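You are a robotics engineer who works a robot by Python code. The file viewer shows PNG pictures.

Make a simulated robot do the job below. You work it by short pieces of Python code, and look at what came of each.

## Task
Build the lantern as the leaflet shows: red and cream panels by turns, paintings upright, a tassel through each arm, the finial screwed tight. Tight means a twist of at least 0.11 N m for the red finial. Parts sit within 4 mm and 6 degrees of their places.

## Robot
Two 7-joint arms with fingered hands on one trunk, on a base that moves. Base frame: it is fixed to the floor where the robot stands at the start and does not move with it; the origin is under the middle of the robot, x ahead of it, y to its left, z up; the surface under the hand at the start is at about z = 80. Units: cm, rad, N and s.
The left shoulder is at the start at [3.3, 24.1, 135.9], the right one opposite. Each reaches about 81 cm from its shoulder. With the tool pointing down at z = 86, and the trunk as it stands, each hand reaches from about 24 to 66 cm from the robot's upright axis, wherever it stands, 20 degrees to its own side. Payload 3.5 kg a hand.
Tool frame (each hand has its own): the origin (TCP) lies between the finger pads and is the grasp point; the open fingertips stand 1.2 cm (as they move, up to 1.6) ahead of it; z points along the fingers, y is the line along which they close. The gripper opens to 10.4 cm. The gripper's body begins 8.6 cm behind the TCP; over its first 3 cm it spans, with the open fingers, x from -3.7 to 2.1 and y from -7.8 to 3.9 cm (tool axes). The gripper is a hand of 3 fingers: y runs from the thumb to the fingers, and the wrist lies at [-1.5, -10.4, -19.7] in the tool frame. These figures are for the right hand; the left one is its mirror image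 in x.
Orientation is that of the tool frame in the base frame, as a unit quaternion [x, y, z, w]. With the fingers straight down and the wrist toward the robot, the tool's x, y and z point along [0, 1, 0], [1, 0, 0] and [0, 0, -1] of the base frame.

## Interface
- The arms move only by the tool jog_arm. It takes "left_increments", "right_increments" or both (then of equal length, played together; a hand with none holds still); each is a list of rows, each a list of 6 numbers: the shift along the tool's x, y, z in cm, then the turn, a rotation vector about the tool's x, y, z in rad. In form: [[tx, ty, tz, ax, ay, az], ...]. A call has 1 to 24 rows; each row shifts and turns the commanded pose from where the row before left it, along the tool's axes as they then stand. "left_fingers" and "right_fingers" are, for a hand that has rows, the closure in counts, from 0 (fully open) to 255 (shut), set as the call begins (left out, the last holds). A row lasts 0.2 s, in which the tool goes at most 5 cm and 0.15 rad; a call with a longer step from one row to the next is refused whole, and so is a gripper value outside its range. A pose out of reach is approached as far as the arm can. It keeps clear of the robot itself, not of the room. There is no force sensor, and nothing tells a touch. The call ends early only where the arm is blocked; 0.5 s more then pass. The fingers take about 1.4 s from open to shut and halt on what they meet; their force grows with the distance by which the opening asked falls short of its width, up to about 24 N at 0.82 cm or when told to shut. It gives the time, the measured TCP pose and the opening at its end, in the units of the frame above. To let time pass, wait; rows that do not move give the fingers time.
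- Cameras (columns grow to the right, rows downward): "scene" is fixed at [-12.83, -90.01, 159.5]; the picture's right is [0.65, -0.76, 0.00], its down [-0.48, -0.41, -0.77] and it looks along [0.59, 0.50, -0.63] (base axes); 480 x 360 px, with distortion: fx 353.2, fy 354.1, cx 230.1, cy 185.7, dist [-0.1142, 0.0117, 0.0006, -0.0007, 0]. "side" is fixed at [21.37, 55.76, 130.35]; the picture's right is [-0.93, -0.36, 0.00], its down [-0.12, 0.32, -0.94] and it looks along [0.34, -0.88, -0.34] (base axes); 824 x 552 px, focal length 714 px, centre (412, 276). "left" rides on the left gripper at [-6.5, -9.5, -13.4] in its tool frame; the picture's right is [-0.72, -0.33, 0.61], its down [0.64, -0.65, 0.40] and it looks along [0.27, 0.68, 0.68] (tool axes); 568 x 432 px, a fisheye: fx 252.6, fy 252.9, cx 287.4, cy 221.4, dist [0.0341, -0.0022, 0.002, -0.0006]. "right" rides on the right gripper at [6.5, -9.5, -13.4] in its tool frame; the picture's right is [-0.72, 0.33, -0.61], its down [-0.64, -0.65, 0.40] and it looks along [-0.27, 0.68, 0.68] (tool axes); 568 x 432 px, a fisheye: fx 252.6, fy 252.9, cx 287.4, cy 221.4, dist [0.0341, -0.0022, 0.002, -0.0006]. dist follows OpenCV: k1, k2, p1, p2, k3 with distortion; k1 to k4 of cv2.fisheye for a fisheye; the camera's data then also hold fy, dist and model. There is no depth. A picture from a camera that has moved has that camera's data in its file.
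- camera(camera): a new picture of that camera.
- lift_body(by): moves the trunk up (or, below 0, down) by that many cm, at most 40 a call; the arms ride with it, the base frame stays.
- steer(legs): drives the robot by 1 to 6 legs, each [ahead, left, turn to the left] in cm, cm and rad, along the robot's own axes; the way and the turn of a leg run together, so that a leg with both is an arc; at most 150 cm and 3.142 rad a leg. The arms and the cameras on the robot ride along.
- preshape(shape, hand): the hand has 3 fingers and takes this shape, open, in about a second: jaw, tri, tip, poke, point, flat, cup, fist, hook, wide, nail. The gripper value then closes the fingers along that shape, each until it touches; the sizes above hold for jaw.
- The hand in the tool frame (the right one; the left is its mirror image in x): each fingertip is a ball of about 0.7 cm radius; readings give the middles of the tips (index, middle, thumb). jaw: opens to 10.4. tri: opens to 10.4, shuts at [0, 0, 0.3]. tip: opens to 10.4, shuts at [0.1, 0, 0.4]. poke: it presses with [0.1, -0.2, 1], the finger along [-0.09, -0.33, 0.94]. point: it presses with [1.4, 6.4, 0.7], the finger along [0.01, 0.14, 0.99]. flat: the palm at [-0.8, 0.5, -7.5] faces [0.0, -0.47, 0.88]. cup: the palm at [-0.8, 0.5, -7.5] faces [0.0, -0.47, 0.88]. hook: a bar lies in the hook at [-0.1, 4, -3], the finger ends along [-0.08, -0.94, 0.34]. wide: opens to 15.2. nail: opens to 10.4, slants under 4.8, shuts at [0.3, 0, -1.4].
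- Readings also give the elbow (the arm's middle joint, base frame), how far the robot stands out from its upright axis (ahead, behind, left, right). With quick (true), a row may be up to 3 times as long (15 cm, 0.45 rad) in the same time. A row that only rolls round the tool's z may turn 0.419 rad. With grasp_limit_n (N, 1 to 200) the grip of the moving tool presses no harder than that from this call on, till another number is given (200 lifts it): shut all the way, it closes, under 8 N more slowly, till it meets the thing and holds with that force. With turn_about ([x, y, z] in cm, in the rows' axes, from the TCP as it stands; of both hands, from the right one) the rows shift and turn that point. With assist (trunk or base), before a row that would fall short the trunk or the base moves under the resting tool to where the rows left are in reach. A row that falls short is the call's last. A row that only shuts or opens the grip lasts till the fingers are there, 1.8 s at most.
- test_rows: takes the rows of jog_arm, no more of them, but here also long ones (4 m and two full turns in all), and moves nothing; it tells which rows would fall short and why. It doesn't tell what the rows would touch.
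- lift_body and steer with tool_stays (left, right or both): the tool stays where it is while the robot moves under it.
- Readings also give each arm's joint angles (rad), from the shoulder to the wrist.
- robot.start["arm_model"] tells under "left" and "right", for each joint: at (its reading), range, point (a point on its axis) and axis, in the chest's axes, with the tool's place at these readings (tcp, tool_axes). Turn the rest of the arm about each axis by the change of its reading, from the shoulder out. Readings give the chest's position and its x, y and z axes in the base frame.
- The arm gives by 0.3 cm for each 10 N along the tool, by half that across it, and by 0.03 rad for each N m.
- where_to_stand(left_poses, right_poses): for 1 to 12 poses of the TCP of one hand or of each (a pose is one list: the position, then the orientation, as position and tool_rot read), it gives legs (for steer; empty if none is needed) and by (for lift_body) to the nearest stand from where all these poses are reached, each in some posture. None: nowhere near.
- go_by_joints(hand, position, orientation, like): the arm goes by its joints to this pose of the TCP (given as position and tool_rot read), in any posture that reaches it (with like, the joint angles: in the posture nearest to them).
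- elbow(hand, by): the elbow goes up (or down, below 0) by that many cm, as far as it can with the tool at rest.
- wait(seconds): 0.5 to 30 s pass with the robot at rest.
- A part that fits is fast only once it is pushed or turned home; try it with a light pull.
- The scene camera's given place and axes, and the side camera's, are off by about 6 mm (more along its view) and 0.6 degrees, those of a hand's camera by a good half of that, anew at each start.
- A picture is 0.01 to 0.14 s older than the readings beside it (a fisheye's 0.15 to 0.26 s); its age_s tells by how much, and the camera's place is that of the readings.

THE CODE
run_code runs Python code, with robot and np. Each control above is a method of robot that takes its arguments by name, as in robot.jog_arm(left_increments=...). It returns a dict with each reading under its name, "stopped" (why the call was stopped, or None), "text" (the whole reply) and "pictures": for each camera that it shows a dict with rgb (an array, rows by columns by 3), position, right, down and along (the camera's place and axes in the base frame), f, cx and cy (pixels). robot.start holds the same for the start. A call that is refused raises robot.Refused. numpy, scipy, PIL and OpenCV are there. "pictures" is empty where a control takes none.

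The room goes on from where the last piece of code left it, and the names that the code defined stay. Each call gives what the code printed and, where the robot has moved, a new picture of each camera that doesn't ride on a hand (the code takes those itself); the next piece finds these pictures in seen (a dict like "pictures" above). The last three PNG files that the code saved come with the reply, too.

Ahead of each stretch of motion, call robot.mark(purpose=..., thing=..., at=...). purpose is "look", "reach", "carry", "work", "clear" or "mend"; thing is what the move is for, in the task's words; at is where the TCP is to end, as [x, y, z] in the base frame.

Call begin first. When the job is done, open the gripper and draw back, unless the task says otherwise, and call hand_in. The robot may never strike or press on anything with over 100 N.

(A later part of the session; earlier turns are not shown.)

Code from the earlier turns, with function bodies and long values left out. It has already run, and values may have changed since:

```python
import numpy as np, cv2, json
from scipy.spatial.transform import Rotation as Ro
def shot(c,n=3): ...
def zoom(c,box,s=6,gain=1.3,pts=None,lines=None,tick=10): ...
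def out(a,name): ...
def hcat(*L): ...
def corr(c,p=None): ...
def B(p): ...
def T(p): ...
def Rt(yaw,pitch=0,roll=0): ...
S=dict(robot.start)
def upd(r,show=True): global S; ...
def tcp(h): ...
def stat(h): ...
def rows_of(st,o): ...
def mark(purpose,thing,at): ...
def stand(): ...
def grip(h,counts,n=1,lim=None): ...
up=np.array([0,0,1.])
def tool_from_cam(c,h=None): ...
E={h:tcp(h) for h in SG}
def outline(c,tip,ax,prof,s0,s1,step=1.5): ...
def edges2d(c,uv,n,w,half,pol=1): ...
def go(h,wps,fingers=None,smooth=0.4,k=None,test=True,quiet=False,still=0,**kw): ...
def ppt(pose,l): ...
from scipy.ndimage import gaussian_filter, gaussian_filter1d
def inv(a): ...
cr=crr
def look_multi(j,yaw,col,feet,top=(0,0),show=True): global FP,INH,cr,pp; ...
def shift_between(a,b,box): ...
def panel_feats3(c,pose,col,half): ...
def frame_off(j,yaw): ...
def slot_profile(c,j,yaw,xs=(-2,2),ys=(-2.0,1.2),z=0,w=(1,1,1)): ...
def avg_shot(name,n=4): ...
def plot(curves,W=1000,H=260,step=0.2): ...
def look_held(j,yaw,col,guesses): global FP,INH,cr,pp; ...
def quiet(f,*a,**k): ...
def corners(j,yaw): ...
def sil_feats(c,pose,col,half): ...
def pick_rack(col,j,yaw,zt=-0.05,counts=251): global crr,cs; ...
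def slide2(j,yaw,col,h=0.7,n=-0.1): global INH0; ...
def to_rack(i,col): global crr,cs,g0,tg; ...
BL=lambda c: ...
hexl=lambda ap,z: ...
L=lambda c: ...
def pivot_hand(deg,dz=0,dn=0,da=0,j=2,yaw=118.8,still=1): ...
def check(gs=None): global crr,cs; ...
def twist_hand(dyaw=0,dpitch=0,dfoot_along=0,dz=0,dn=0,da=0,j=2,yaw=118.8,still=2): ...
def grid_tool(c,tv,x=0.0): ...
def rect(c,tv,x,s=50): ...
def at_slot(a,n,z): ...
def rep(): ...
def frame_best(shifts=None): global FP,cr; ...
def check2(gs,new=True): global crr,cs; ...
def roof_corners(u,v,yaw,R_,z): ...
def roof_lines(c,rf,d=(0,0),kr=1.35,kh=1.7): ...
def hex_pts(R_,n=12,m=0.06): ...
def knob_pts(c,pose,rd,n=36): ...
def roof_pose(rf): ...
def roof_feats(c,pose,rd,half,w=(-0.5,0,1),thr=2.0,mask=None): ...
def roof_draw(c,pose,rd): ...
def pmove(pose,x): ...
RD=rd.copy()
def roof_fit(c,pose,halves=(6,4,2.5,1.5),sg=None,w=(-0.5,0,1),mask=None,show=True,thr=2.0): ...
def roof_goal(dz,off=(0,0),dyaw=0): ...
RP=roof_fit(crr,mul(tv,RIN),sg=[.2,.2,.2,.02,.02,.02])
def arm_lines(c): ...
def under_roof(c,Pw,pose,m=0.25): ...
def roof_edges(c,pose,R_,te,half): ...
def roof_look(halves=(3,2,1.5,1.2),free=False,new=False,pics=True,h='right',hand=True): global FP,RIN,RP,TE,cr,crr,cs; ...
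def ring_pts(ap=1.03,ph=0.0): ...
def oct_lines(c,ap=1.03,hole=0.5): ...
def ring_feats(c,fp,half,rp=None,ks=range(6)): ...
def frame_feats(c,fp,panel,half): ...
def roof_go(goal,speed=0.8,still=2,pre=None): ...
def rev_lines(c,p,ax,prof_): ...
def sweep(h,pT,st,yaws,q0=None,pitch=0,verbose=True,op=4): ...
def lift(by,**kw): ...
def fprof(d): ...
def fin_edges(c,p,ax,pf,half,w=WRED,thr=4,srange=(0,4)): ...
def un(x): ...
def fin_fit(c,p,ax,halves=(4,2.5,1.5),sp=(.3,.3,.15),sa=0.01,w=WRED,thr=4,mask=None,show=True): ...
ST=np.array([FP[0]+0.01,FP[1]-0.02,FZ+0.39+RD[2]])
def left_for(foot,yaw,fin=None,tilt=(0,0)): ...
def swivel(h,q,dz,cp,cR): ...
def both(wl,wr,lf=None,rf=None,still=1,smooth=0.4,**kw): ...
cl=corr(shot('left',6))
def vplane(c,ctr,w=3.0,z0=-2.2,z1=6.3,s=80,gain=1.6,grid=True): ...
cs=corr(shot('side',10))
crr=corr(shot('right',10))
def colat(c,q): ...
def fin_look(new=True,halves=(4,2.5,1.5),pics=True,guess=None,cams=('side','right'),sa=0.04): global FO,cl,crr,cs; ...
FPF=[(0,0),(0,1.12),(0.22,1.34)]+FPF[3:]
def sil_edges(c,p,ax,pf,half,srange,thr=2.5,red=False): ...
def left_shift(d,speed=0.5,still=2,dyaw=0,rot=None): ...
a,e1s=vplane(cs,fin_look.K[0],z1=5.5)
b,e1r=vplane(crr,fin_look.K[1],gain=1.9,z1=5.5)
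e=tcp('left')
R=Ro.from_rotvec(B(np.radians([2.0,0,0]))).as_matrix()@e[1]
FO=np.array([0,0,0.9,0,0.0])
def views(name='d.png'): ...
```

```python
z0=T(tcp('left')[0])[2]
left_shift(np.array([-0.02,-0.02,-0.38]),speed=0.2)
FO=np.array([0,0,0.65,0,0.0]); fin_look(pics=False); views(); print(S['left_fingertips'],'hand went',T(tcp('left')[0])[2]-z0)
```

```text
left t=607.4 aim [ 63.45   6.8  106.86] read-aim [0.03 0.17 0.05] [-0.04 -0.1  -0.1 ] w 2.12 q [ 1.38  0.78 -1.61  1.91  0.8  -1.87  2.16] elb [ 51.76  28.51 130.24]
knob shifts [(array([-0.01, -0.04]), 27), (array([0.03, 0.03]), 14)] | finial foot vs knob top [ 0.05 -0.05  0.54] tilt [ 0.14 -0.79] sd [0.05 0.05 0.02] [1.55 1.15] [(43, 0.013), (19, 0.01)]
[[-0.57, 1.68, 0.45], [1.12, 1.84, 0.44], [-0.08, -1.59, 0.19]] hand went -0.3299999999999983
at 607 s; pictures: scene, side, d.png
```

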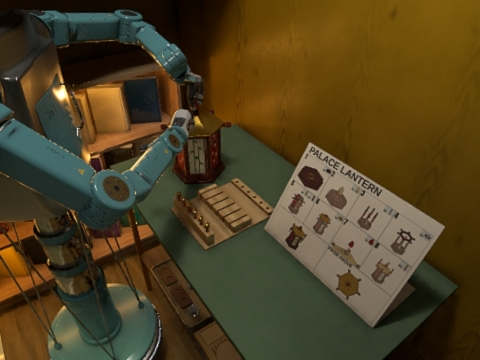

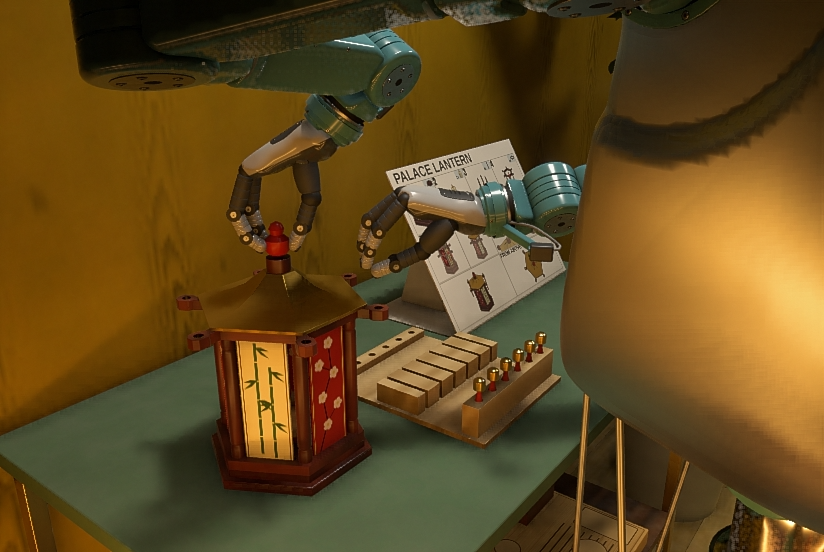

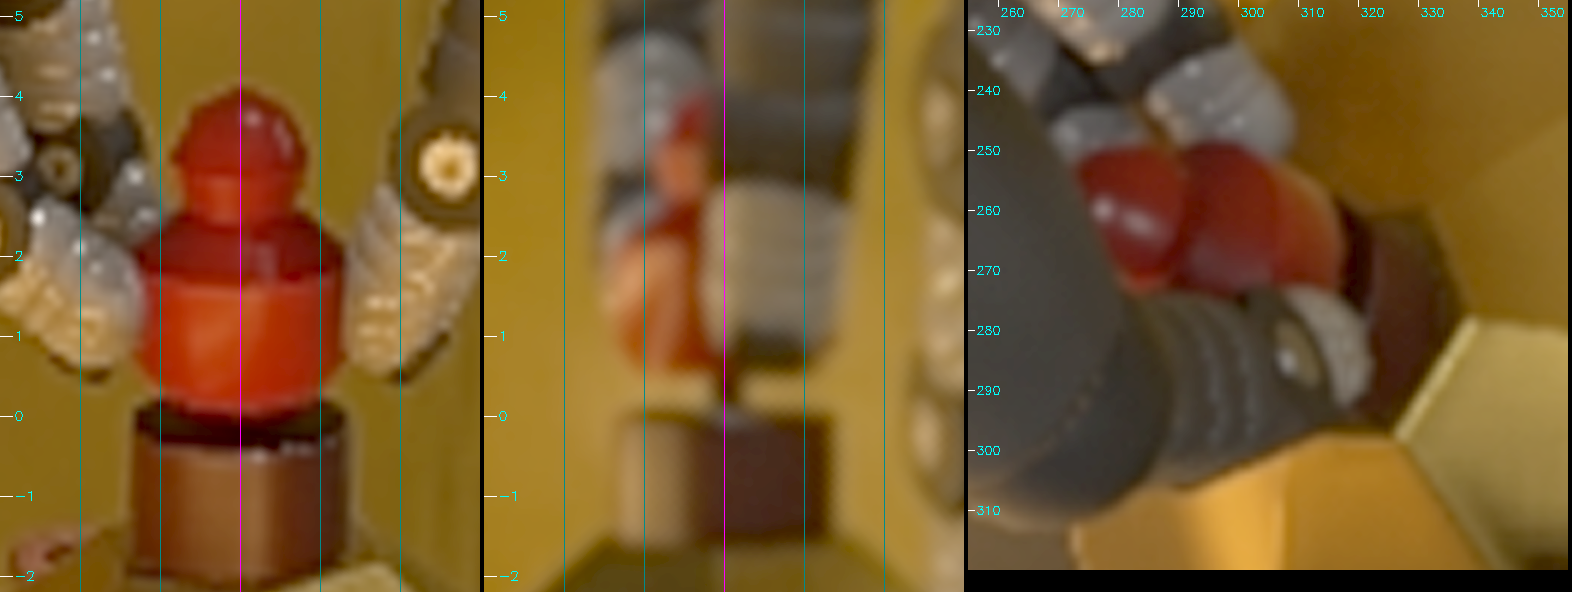

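```python
z0=T(tcp('left')[0])[2]
left_shift(np.array([-0.04,0.03,-0.4]),speed=0.2)
FO=np.array([0,0,0.3,0,0.0]); fin_look(pics=False); views(); print(S['left_fingertips'],'hand went',T(tcp('left')[0])[2]-z0)
```

```text
left t=609.1 aim [ 63.44   7.   106.51] read-aim [-0.11 -0.02  0.37] [-0.11  0.04 -0.  ] w 2.19 q [ 1.37  0.78 -1.61  1.91  0.79 -1.87  2.16] elb [ 51.48  28.91 130.32]
knob shifts [(array([-0.  , -0.05]), 27), (array([-0.  ,  0.04]), 11)] | finial foot vs knob top [ 0.07 -0.05  0.54] tilt [-0.23 -0.64] sd [0.06 0.05 0.03] [1.66 1.42] [(41, 0.012), (15, 0.03)]
[[-0.6, 1.76, 0.3], [1.12, 1.71, 0.28], [-0.08, -1.59, 0.19]] hand went -0.030000000000001137
at 609 s; pictures: scene, side, d.png
```

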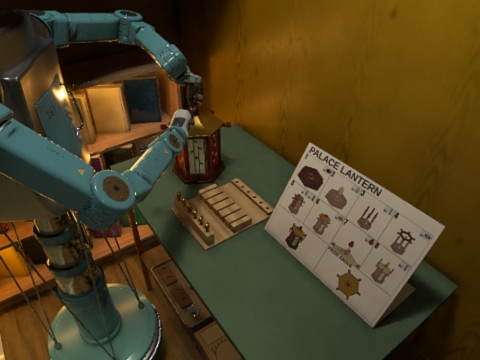

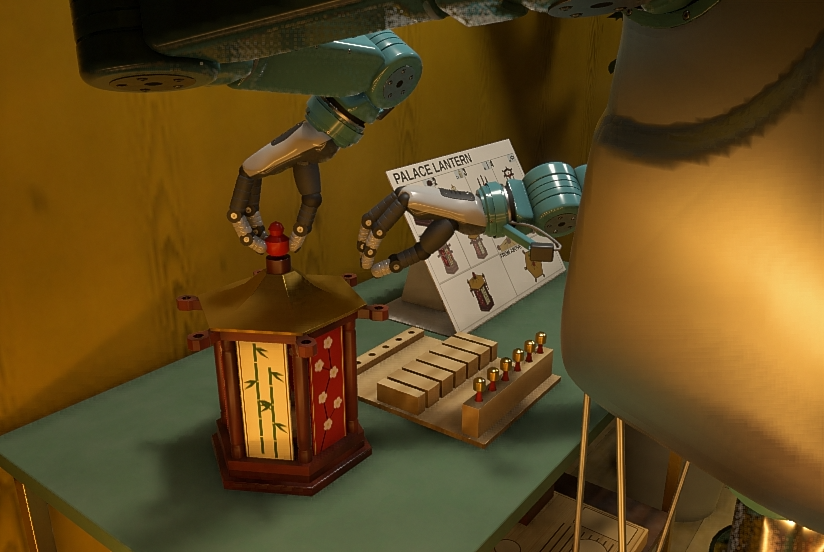

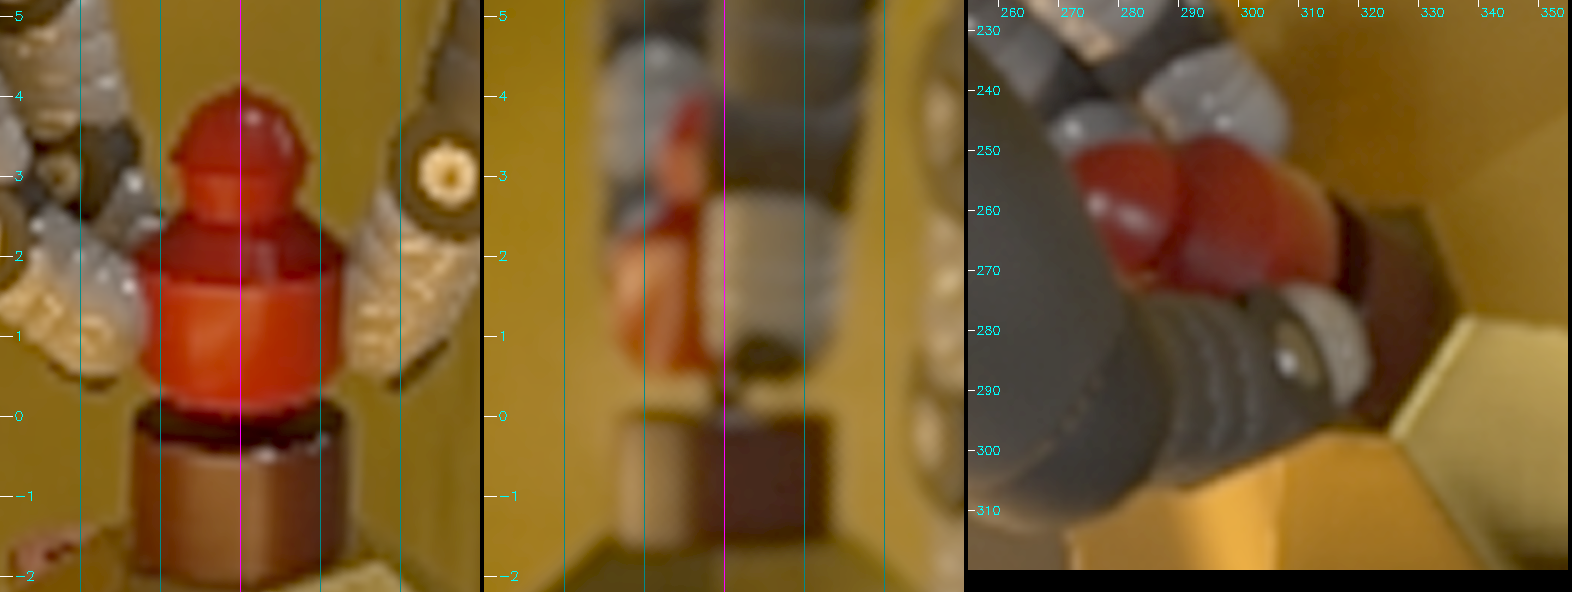

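```python
def left_axis(show=True):
    """the knob's top centre in the left tool frame, from the left camera's view of roof and rings"""
    global crr,cr
    keep=(crr,cr); crr=cl
    roof_look(hand=False,pics=False,h='left',halves=(5,3,2,1.5,1.2)); tv=tool_from_cam(cr); left_axis.c=cr; crr,cr=keep
    k=ppt(inv(tv),RP[0]+RP[1][:,2]*RD[2])[0]; a=tv[1].T@up
    if show: print('knob top in left tool',k,'up in tool',a,'vision-reading',T(tv[0]-tcp('left')[0]))
    return k,a,tv
k,a,tv=left_axis()
print('axis at the pinch',k+a*(k[2]-0.6)/-a[2])
def screw_rows(pt,ax,deg,dz=0,dz0=0,step=0.148):
    n=int(np.ceil(abs(np.radians(deg))/step)); pose=(np.zeros(3),np.eye(3)); o=[]
    for i in range(1,n+1):
        R=Ro.from_rotvec(ax*np.radians(deg)*i/n).as_matrix(); o.append((pt-R@pt+ax*(dz*i/n+dz0*min(1,i/2)),R))
    return rows_of(pose,o)
rows=screw_rows(k,a,-195,dz=-0.12,dz0=0.17); print(len(rows),np.round(rows[0],3))
print(robot.test_rows(left_increments=rows)['text'])
c_=left_axis.c; out(zoom(c_,(240,170,500,410),3,1.5,lines=roof_draw(c_,RP,RD)+arm_lines(c_)),'c.png')
```

```text
n/res [(68, 0.45), (65, 0.13), (58, 0.14), (65, 0.14)] cam [0.14 0.03 0.  ] [-0.07 -0.04 -0.12] R,te 10.04 0.36
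frame off [ 0.01 -0.03 -0.15] | roof vs frame (u,v,z) [-0.01 -0.01  0.41] tilt [-0.01  0.06] yaw -0.20 | in hand moved [-0.06  0.05  0.02] [-0.07  0.02  0.05]
knob top in left tool [0.28 0.25 1.84] up in tool [ 0.03  0.05 -1.  ] vision-reading [-0.02 -0.25 -0.18]
axis at the pinch [0.31 0.32 0.6 ]
23 [ 0.06 -0.04 -0.08 -0.   -0.01  0.15]
every row is in reach
left fingertips at the last pose, as now bent (base frame): [[61.8, -8.3, 106.4], [61.8, -10.0, 106.4], [65.1, -8.5, 106.3]]
at 609 s; pictures: scene, side, c.png
```

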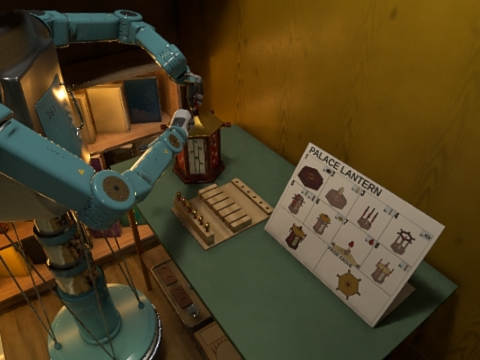

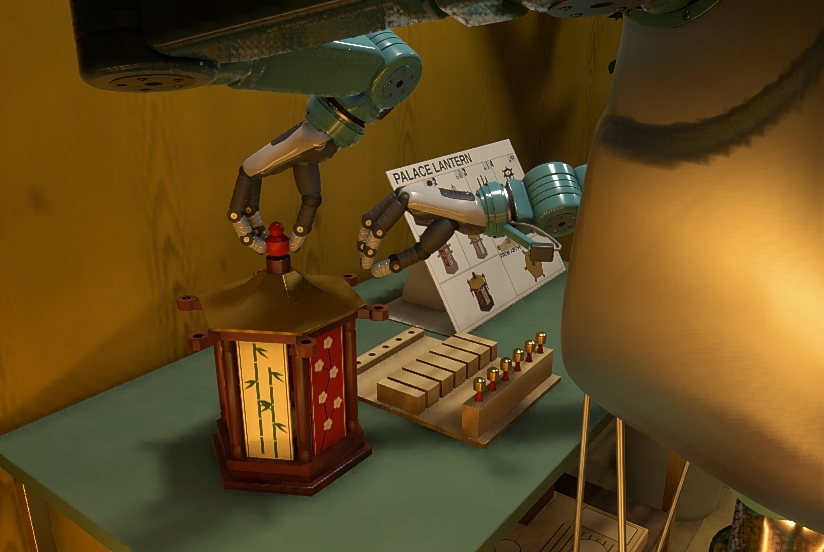

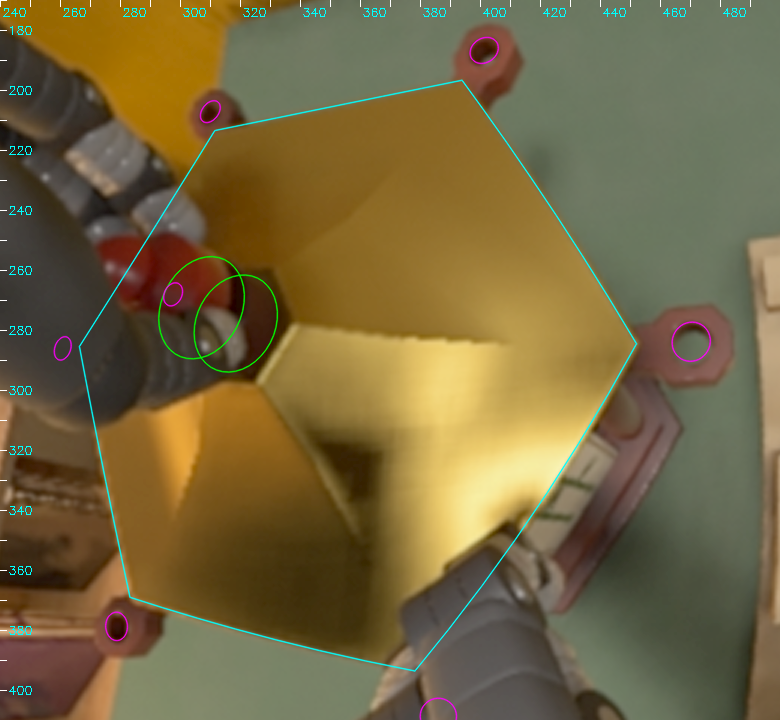

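```python
mark('work','finial',[63.45,7.15,106.4])
k=np.array([0.25,0.2,1.84]); rows=screw_rows(k,a,-195,dz=-0.12,dz0=0.17)
upd(robot.jog_arm(left_increments=rows+[[0.]*6])); stat('left'); print(S['left_fingertips'])
FO=np.array([0,0,0.4,0,0.0]); fin_look(pics=False); views()
k2,a2,tv=left_axis()
```

```text
left t=614.3 T [ 63.7    7.82 106.77] ypr [-159.64    3.65    1.77] w 2.17 q [ 1.45  0.7  -1.66  0.95  2.21 -1.7  -2.12] elb [ 52.21  26.44 131.94]
[[-0.6, 1.76, 0.3], [1.04, 1.75, 0.38], [0.02, -1.58, 0.2]]
knob shifts [(array([-0.,  0.]), 17), (array([0.06, 0.04]), 10)] | finial foot vs knob top [0.2  0.02 0.51] tilt [-0.22  0.1 ] sd [0.05 0.05 0.02] [1.29 1.15] [(35, 0.013), (25, 0.012)]
n/res [(73, 0.38), (59, 0.13), (64, 0.25), (66, 0.23)] cam [-0.02  0.31 -0.02] [-0.12 -0.24  0.09] R,te 10.04 0.36
frame off [ 0.29 -0.01 -1.  ] | roof vs frame (u,v,z) [ 0.06 -0.12  0.39] tilt [0.49 0.1 ] yaw 0.03 | in hand moved [ 0.36 -0.08 -0.02] [-0.03  0.49 -0.63]
knob top in left tool [0.5  0.08 1.75] up in tool [ 0.04  0.07 -1.  ] vision-reading [ 0.1  -0.11 -0.18]
at 614 s; pictures: scene, side, d.png
```

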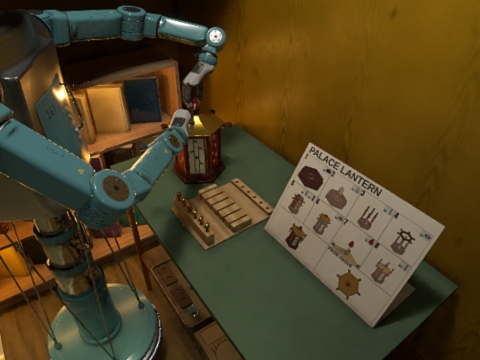

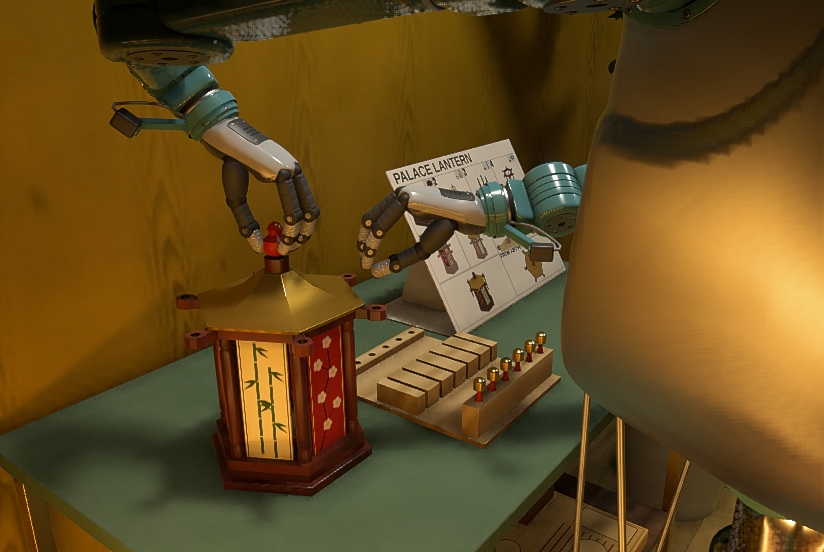

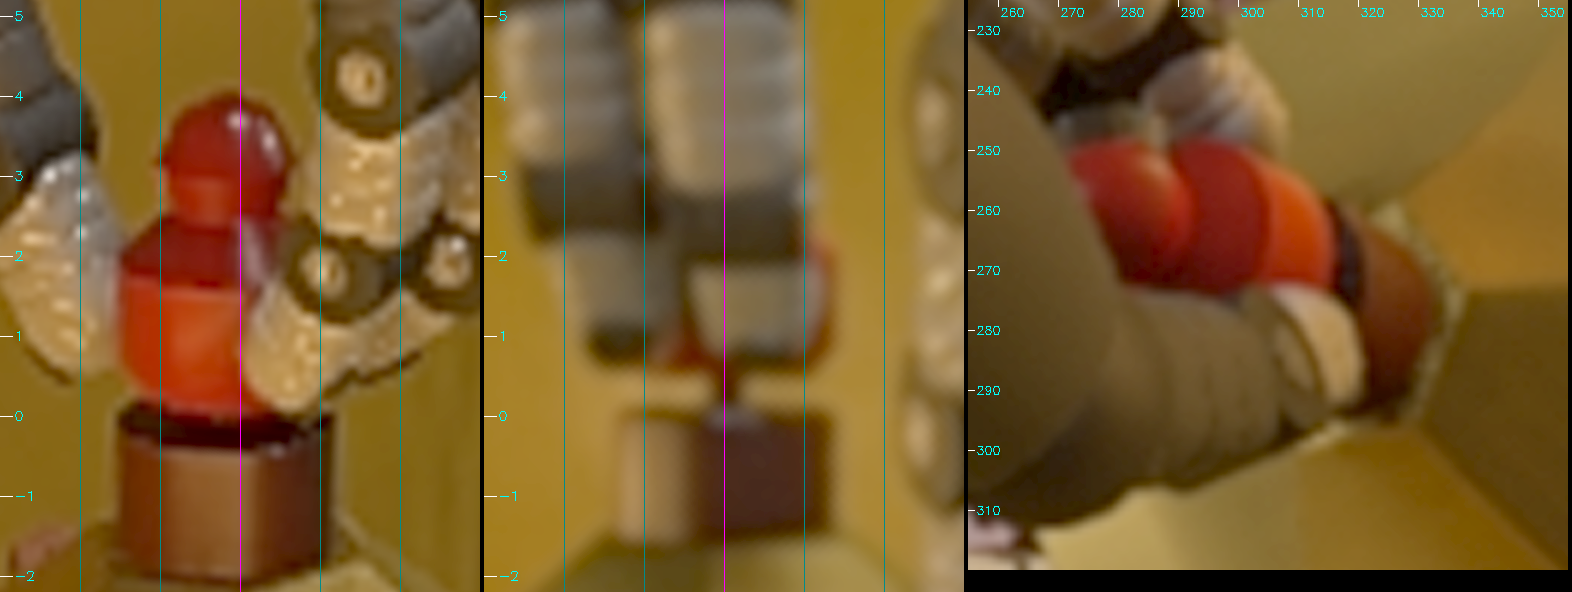

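```python
grip('left',140,n=1); stat('left')
def gap_look(n=12,name='d.png'):
    global cs,crr,cl,ST
    cs=corr(shot('side',n)); crr=corr(shot('right',n)); cl=corr(shot('left',4))
    k,a,tv=left_axis(); K=RP[0]+RP[1][:,2]*RD[2]; gap_look.K=K
    a_,e1=vplane(cs,K,z1=5.2,grid=False); b_,e1=vplane(crr,K,gain=1.9,z1=5.2,grid=False); GH.append((cs,crr,K,a_,b_))
    out(hcat(a_,b_,zoom(cl,(255,225,355,320),6,1.7)),name); return k,a,tv
GH=[]; k,a,tv=gap_look()
```

```text
left t=615.6 width 4.46 [[-0.62, 3.02, 0.42], [1.03, 3.11, 0.41], [0.02, -3.02, 0.2]]
left t=615.6 T [ 63.58   7.77 106.48] ypr [-159.63    3.56    1.53] w 4.46 q [ 1.45  0.7  -1.66  0.95  2.21 -1.69 -2.12] elb [ 52.58  26.4  131.73]
n/res [(69, 0.31), (63, 0.16), (61, 0.26), (62, 0.25)] cam [0.07 0.17 0.07] [-0.13 -0.1   0.23] R,te 10.04 0.36
frame off [ 0.07 -0.04 -0.12] | roof vs frame (u,v,z) [ 0.02 -0.15  0.37] tilt [ 0.04 -0.  ] yaw -0.06 | in hand moved [-0.25 -0.05 -0.02] [ 0.1  -0.45  0.8 ]
knob top in left tool [0.44 0.38 1.58] up in tool [ 0.03  0.06 -1.  ] vision-reading [ 0.22 -0.08 -0.11]
at 616 s; pictures: scene, side, d.png
```

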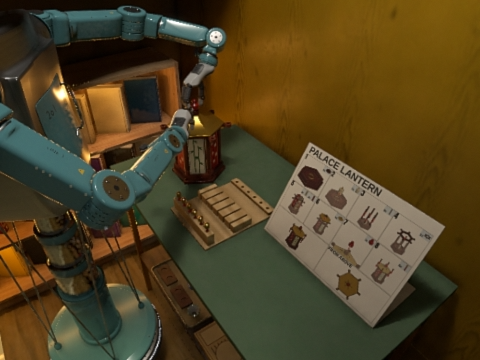

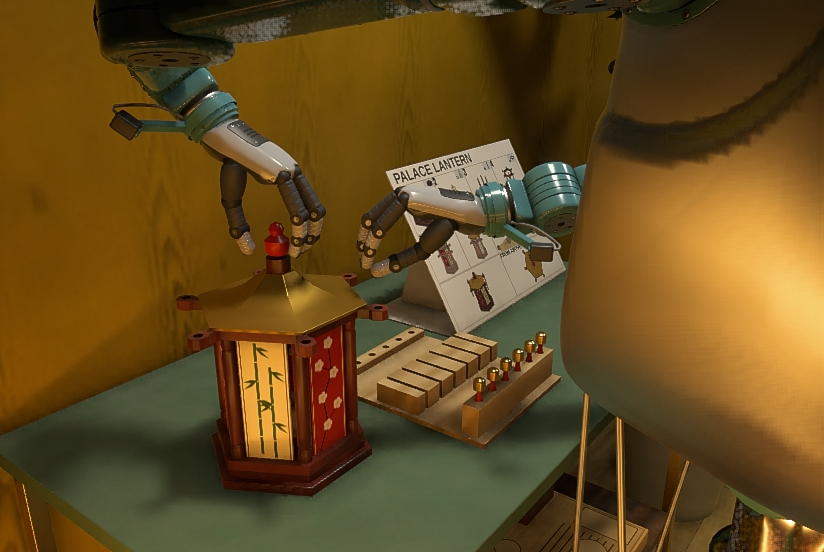

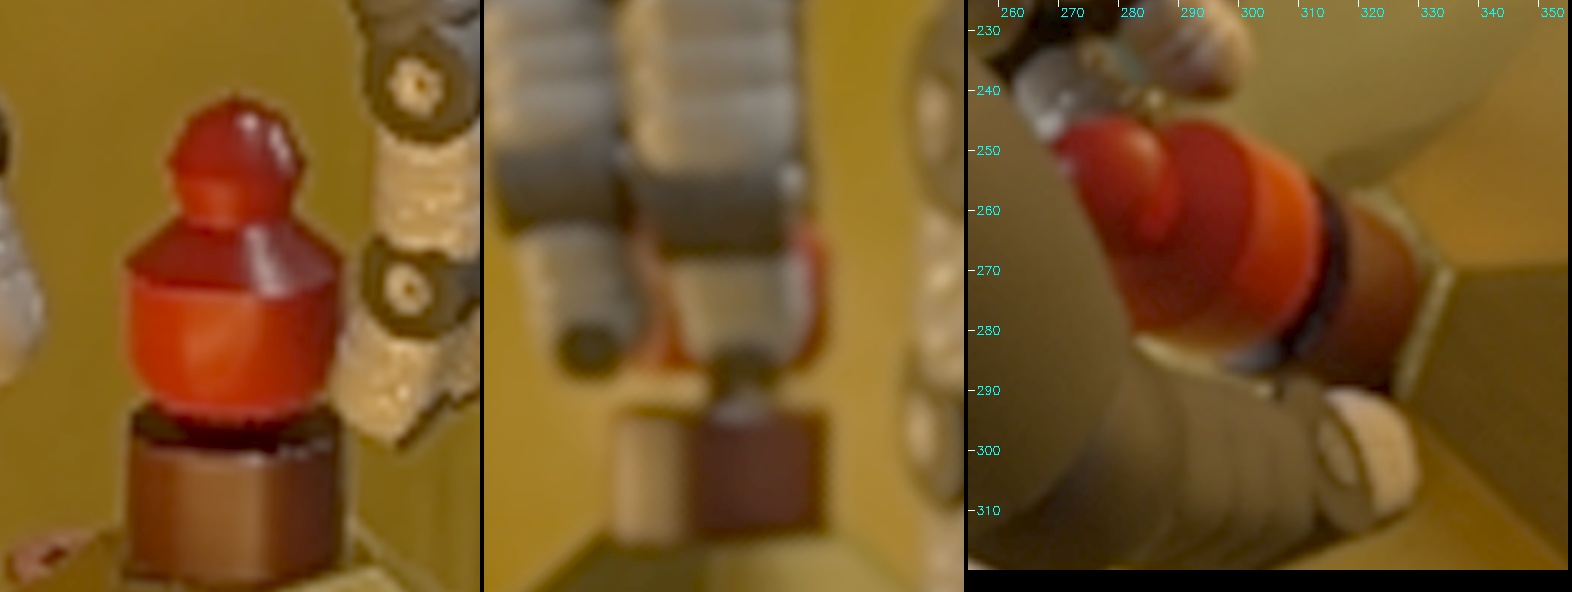

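```python
def left_regrip_pose(K,gap,yaw):
    R=Rt(yaw,2,0); foot=K+up*gap; return foot-R@np.array([0.18,0.1,1.6]),R
def roll_back(K,gap,yaw,tv,rate=0.3,fingers=132):
    g=left_regrip_pose(K,gap,yaw); z=tv[1][:,2]; w=np.cross(z,g[1][:,2]); R1=Ro.from_rotvec(w).as_matrix()@tv[1]
    d=R1.T@g[1]; ang=np.arctan2(d[1,0],d[0,0]); ang=ang-2*np.pi if ang>0.3 else ang
    n=int(np.ceil(abs(ang)/rate)); ww=np.r_[0.5,np.ones(n-1),0.5]; ww=ww/ww.sum()
    rows=rows_of(tv,[(g[0],R1)])+[[0,0,0,0,0,float(ang*x)] for x in ww]+[[0.]*6]
    t=robot.test_rows(left_increments=rows)['text']; assert 'fall short' not in t,t
    upd(robot.jog_arm(left_increments=rows,left_fingers=fingers)); stat('left')
roll_back(gap_look.K,0.49,38,tv)
k,a,tv=gap_look()
```

```text
left t=618.8 T [ 63.3    6.92 107.12] ypr [37.99  2.35  0.18] w 4.99 q [ 1.43  0.77 -1.67  1.91  0.85 -1.85  2.24] elb [ 51.76  28.36 131.47]
n/res [(70, 0.43), (65, 0.17), (55, 0.16), (66, 0.18)] cam [ 0.06  0.23 -0.16] [0.85 0.81 1.51] R,te 10.04 0.36
frame off [ 0.07 -0.04  0.04] | roof vs frame (u,v,z) [-0.04 -0.06  0.41] tilt [-0.14 -0.06] yaw 0.06 | in hand moved [-0.06  0.08  0.04] [ 0.06 -0.18  0.27]
knob top in left tool [0.32 0.4  2.2 ] up in tool [ 0.01  0.04 -1.  ] vision-reading [-0.05 -0.35 -0.06]
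at 619 s; pictures: scene, side, d.png
```

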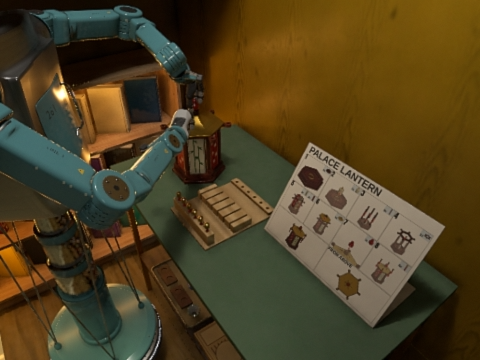

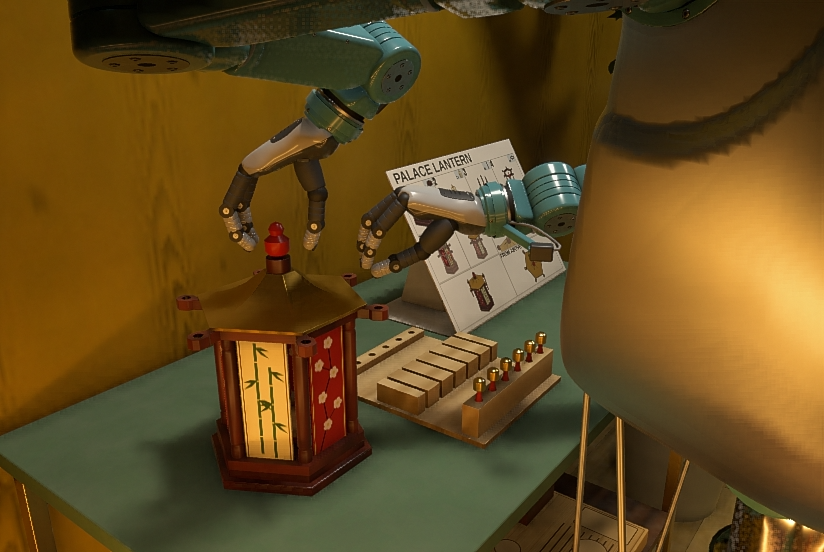

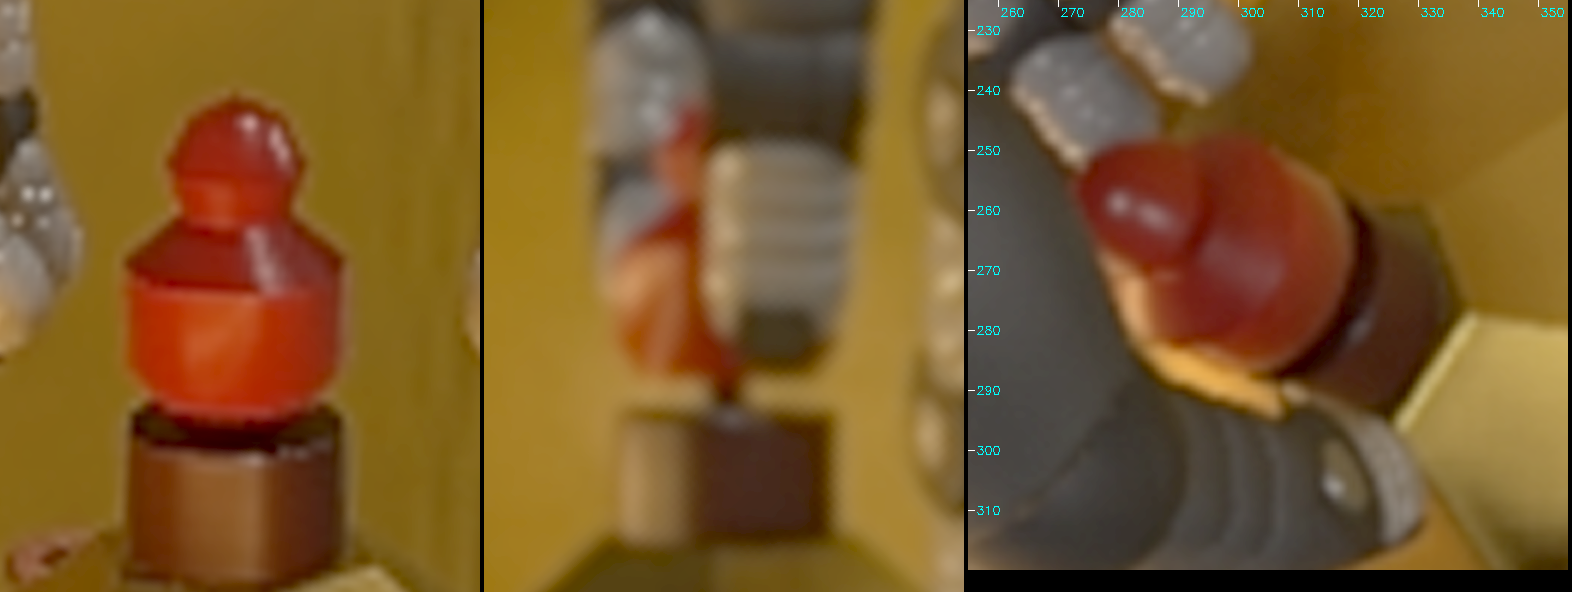

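```python
def gap_measure(g):
    cs_,cr_,K,a_,b_=g; s=80; z=lambda r:5.2-r/s; res={}
    def edge(im,x0,x1,za,zb,w,pol):
        pr=(im[:,int((x0+3)*s):int((x1+3)*s)].astype(float)@np.array(w)).mean(1); d=gaussian_filter1d(pr,3,order=1)*pol; r0,r1=int((5.2-za)*s),int((5.2-zb)*s); i=r0+d[r0:r1].argmax(); return round(z(i+0.5),3)
    res['top']=edge(a_,-0.25,0.15,4.4,3.2,(0,1,0),-1); res['shoulder']=edge(a_,-0.7,-0.1,1.9,0.8,(1,0,0),1); res['foot']=edge(a_,-0.5,0.4,0.4,-0.6,(1,0,0),-1); res['rim']=edge(a_,-0.6,0.0,-0.25,-0.75,(1,1,1),1)
    res['R foot']=edge(b_,-0.9,-0.45,0.8,0.1,(0,1,0),1); res['R knob']=edge(b_,-0.9,-0.45,0.3,-0.3,(0,1,0),-1)
    print(res,'shoulder-rim %.3f'%(res['shoulder']-res['rim']),'top-rim %.3f'%(res['top']-res['rim']),'R gap %.3f'%(res['R foot']-res['R knob']))
for g in GH: gap_measure(g)
def stroke(k,a,gap,deg=-198,press=0.15,sink=0.08,counts=211,lim=None):
    want=np.array([0.2,0.15,1.6+gap]); d=k-want
    upd(robot.jog_arm(left_increments=[[float(d[0]),float(d[1]),float(d[2]),0,0,0]])) if np.linalg.norm(d)>0.22 else None
    kk=want if np.linalg.norm(d)>0.22 else k
    grip('left',counts,n=1,lim=lim)
    rows=screw_rows(kk,a,deg,dz=-sink,dz0=-press); assert len(rows)<=24
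    t=robot.test_rows(left_increments=rows)['text']; assert 'fall short' not in t,t
    upd(robot.jog_arm(left_increments=rows)); stat('left'); print(S['left_fingertips'])
stroke(k,a,0.49)
k,a,tv=gap_look(); gap_measure(GH[-1])
```

```text
{'top': np.float64(3.956), 'shoulder': np.float64(1.556), 'foot': np.float64(-0.056), 'rim': np.float64(-0.456), 'R foot': np.float64(0.544), 'R knob': np.float64(0.131)} shoulder-rim 2.012 top-rim 4.412 R gap 0.413
{'top': np.float64(3.944), 'shoulder': np.float64(1.556), 'foot': np.float64(-0.056), 'rim': np.float64(-0.456), 'R foot': np.float64(0.494), 'R knob': np.float64(0.081)} shoulder-rim 2.012 top-rim 4.400 R gap 0.413
left t=620.6 width 2.31 [[-0.61, 1.72, 0.27], [1.11, 1.68, 0.3], [-0.03, -1.57, 0.12]]
left t=626.0 T [ 63.61   7.64 106.92] ypr [-160.02    2.16    1.2 ] w 2.41 q [ 1.5   0.71 -1.73  0.99  2.23 -1.66 -2.11] elb [ 52.59  26.73 132.58]
[[-0.62, 1.71, 0.29], [1.11, 1.68, 0.3], [-0.09, -1.67, 0.15]]
n/res [(80, 0.37), (61, 0.17), (60, 0.25), (65, 0.37)] cam [-0.02  0.33 -0.06] [-0.02 -0.23  0.21] R,te 10.04 0.36
frame off [ 0.28  0.01 -1.31] | roof vs frame (u,v,z) [ 0.05 -0.08  0.39] tilt [0.44 0.08] yaw -1.35 | in hand moved [ 0.29  0.04 -0.02] [-0.15  0.58 -2.75]
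knob top in left tool [0.27 0.02 1.86] up in tool [ 0.02  0.04 -1.  ] vision-reading [ 0.15 -0.14 -0.21]
{'top': np.float64(3.894), 'shoulder': np.float64(1.506), 'foot': np.float64(-0.156), 'rim': np.float64(-0.481), 'R foot': np.float64(0.456), 'R knob': np.float64(0.081)} shoulder-rim 1.987 top-rim 4.375 R gap 0.375
at 626 s; pictures: scene, side, d.png
```

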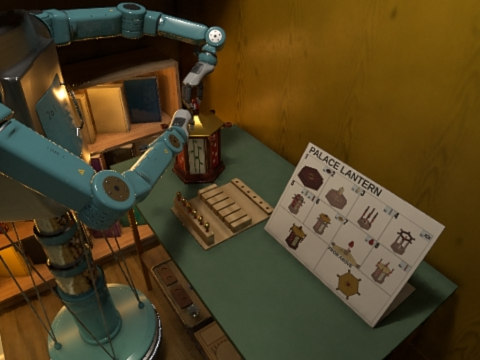

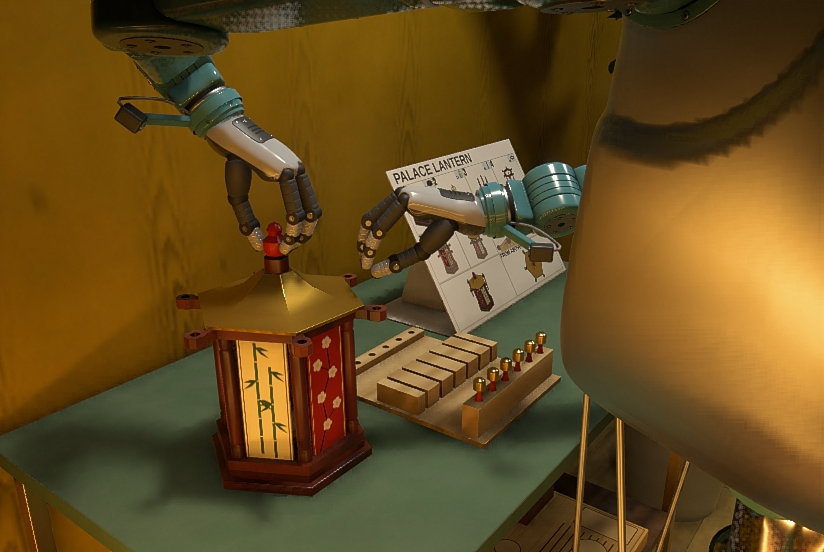

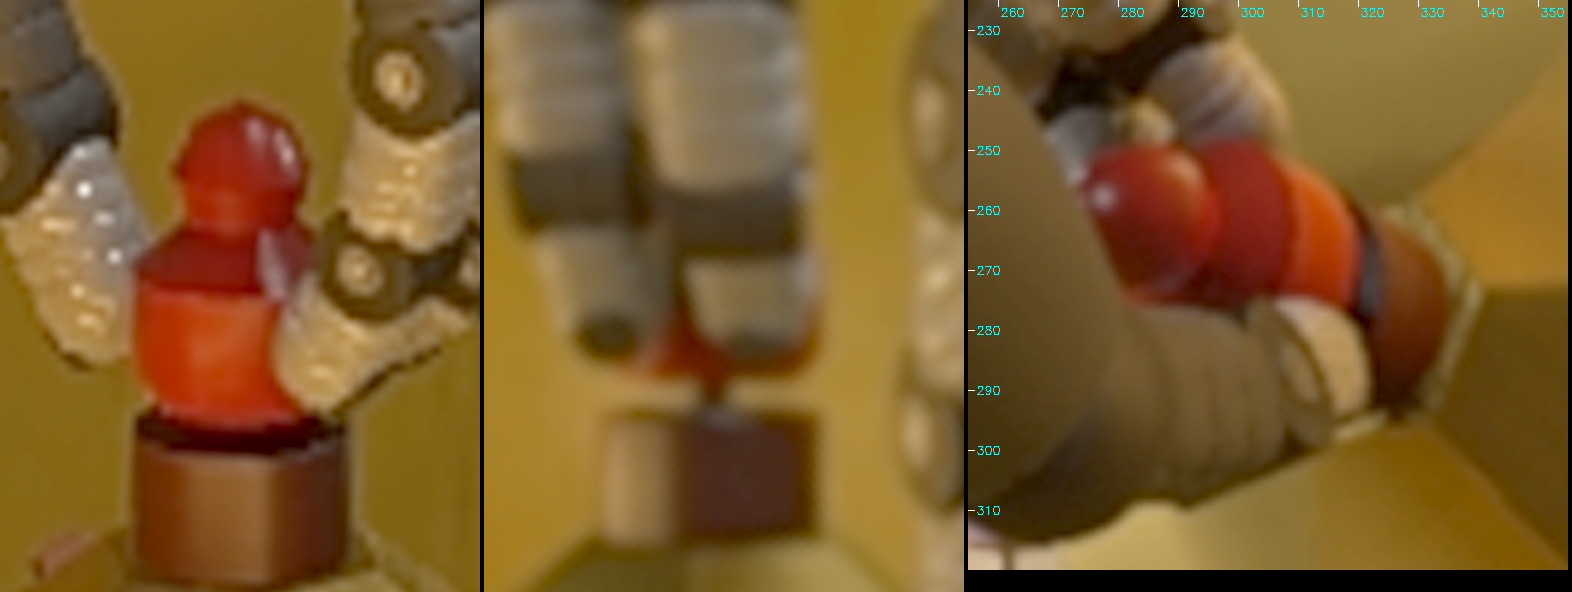

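```python
import inspect
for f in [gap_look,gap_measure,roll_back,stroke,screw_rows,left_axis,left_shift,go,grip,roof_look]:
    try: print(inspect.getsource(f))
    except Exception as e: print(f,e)
print(stat('left'),stat('right'),stand())
```

```text
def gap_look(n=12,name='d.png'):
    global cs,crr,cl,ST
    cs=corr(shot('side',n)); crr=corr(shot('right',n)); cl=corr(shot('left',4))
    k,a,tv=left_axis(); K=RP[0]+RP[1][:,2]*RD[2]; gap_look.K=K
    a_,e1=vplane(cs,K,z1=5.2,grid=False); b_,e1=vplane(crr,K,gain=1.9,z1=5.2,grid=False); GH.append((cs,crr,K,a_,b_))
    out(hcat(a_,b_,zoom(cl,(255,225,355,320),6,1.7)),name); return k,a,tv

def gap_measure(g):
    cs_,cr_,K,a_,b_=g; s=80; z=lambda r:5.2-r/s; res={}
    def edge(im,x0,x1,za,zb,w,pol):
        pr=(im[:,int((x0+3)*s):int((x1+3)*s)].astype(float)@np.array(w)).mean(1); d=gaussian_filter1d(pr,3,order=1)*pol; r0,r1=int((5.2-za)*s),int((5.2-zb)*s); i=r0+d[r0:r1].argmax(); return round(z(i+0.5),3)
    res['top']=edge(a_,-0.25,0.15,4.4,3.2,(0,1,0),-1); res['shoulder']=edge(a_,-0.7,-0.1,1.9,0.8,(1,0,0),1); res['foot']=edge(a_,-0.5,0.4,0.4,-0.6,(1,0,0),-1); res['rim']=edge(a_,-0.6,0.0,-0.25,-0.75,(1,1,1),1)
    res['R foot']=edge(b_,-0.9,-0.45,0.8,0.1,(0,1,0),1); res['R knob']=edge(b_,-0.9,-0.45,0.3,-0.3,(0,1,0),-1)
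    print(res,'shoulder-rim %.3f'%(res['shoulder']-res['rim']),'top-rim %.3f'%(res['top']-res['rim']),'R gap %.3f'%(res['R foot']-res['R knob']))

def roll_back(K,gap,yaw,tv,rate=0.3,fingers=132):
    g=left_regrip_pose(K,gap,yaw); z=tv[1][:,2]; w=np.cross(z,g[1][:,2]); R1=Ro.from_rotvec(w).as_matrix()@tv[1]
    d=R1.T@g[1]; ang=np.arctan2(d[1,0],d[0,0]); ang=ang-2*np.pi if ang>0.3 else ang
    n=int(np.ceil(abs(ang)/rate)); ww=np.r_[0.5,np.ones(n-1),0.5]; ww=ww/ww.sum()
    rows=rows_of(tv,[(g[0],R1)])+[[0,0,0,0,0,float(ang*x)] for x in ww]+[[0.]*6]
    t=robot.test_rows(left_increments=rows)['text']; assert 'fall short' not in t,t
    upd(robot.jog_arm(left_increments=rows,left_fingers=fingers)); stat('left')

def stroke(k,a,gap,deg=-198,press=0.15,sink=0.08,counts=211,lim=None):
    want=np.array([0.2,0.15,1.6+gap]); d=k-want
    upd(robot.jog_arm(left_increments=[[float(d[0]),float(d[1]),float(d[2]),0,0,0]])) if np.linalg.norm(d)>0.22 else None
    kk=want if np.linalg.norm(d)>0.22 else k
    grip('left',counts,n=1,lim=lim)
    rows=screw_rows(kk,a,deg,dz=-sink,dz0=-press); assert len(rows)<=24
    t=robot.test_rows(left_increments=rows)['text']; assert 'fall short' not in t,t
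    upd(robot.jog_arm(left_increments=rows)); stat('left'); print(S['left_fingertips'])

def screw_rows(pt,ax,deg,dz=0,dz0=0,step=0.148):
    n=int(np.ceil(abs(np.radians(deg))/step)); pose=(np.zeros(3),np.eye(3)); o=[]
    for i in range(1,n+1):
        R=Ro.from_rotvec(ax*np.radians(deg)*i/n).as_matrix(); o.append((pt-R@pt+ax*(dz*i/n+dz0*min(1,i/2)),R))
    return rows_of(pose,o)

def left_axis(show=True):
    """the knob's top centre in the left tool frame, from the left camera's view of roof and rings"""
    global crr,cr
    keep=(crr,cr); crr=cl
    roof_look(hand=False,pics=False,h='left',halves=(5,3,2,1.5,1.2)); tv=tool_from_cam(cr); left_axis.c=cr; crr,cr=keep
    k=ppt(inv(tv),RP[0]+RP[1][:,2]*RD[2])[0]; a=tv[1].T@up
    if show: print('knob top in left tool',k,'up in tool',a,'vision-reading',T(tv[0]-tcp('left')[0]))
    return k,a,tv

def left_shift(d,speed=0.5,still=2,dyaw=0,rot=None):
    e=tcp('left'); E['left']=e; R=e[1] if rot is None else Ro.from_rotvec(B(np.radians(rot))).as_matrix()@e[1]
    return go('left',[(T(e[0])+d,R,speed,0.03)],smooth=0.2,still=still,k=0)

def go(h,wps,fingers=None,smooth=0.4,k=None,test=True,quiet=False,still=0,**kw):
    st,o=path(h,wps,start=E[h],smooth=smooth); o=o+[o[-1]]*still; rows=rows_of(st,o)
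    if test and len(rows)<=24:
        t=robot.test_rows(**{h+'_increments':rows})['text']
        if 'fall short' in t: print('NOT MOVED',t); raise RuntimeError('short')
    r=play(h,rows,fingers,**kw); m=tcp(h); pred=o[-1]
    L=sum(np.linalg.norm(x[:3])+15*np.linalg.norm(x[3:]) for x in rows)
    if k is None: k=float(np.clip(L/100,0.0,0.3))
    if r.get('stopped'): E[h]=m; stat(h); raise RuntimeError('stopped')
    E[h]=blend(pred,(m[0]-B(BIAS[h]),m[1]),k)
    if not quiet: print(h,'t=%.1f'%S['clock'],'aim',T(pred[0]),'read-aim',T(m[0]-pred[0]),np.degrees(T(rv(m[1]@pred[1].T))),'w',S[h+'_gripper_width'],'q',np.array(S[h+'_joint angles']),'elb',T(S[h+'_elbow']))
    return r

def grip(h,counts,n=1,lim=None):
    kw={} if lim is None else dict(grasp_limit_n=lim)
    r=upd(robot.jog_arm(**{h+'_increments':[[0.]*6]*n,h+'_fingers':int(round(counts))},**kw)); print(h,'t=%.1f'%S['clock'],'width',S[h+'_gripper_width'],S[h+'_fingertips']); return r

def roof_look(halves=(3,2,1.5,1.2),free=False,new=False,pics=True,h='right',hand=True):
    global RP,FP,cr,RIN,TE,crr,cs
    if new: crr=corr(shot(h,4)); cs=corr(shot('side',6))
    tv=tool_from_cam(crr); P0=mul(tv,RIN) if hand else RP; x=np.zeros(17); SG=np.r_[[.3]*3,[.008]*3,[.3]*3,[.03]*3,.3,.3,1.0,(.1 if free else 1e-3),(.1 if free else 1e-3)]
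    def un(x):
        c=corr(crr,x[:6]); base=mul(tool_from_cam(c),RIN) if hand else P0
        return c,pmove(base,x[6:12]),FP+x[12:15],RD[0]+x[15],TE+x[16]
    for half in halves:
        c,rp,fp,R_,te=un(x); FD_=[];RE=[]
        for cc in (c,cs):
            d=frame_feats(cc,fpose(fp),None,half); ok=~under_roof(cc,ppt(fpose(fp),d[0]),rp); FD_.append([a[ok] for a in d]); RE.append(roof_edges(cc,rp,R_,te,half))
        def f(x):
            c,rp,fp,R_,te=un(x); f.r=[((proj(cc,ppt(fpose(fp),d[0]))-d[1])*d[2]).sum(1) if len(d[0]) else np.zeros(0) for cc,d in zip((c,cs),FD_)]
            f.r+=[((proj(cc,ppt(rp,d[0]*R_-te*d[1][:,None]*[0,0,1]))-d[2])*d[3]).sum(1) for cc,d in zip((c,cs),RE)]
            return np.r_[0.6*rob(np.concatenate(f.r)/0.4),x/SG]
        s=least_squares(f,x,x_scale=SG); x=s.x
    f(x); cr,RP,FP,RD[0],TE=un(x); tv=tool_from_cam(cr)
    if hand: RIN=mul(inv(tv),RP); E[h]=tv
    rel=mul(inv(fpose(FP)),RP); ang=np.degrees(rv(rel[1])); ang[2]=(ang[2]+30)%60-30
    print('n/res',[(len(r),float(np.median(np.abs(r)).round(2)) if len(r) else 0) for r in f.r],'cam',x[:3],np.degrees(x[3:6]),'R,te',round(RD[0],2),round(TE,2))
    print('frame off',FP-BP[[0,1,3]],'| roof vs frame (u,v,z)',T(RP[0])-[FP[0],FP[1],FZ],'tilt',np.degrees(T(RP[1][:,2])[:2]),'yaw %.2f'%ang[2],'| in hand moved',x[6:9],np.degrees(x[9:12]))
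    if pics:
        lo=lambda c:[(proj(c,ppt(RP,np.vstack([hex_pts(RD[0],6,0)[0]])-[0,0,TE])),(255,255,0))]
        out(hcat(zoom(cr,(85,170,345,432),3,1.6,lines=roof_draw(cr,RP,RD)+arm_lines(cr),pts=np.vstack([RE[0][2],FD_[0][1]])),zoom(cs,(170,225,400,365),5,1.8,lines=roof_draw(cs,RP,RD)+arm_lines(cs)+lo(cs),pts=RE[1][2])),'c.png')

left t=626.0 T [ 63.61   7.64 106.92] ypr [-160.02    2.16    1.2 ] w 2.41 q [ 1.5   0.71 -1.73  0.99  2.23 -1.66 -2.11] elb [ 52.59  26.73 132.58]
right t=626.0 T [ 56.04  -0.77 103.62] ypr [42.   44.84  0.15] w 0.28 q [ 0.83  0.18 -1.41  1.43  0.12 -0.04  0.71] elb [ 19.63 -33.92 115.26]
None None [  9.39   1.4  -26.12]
at 626 s; pictures: none, as the robot has not moved
```

```python
k,a,tv=gap_look(); gap_measure(GH[-1])
out(cs['rgb'] if isinstance(cs,dict) else cs,'a.png'); out(hcat(crr['rgb'],cl['rgb']),'b.png')
```

```text
n/res [(80, 0.38), (61, 0.18), (61, 0.23), (64, 0.32)] cam [-0.03  0.33 -0.07] [-0.03 -0.21  0.25] R,te 10.04 0.36
frame off [ 0.28  0.01 -1.35] | roof vs frame (u,v,z) [ 0.04 -0.08  0.38] tilt [0.51 0.07] yaw -1.48 | in hand moved [-0.  0. -0.] [ 0.01  0.07 -0.17]
knob top in left tool [0.27 0.02 1.87] up in tool [ 0.03  0.04 -1.  ] vision-reading [ 0.15 -0.13 -0.2 ]
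{'top': np.float64(3.894), 'shoulder': np.float64(1.506), 'foot': np.float64(-0.156), 'rim': np.float64(-0.481), 'R foot': np.float64(0.469), 'R knob': np.float64(0.081)} shoulder-rim 1.987 top-rim 4.375 R gap 0.388
at 626 s; pictures: d.png, a.png, b.png
```

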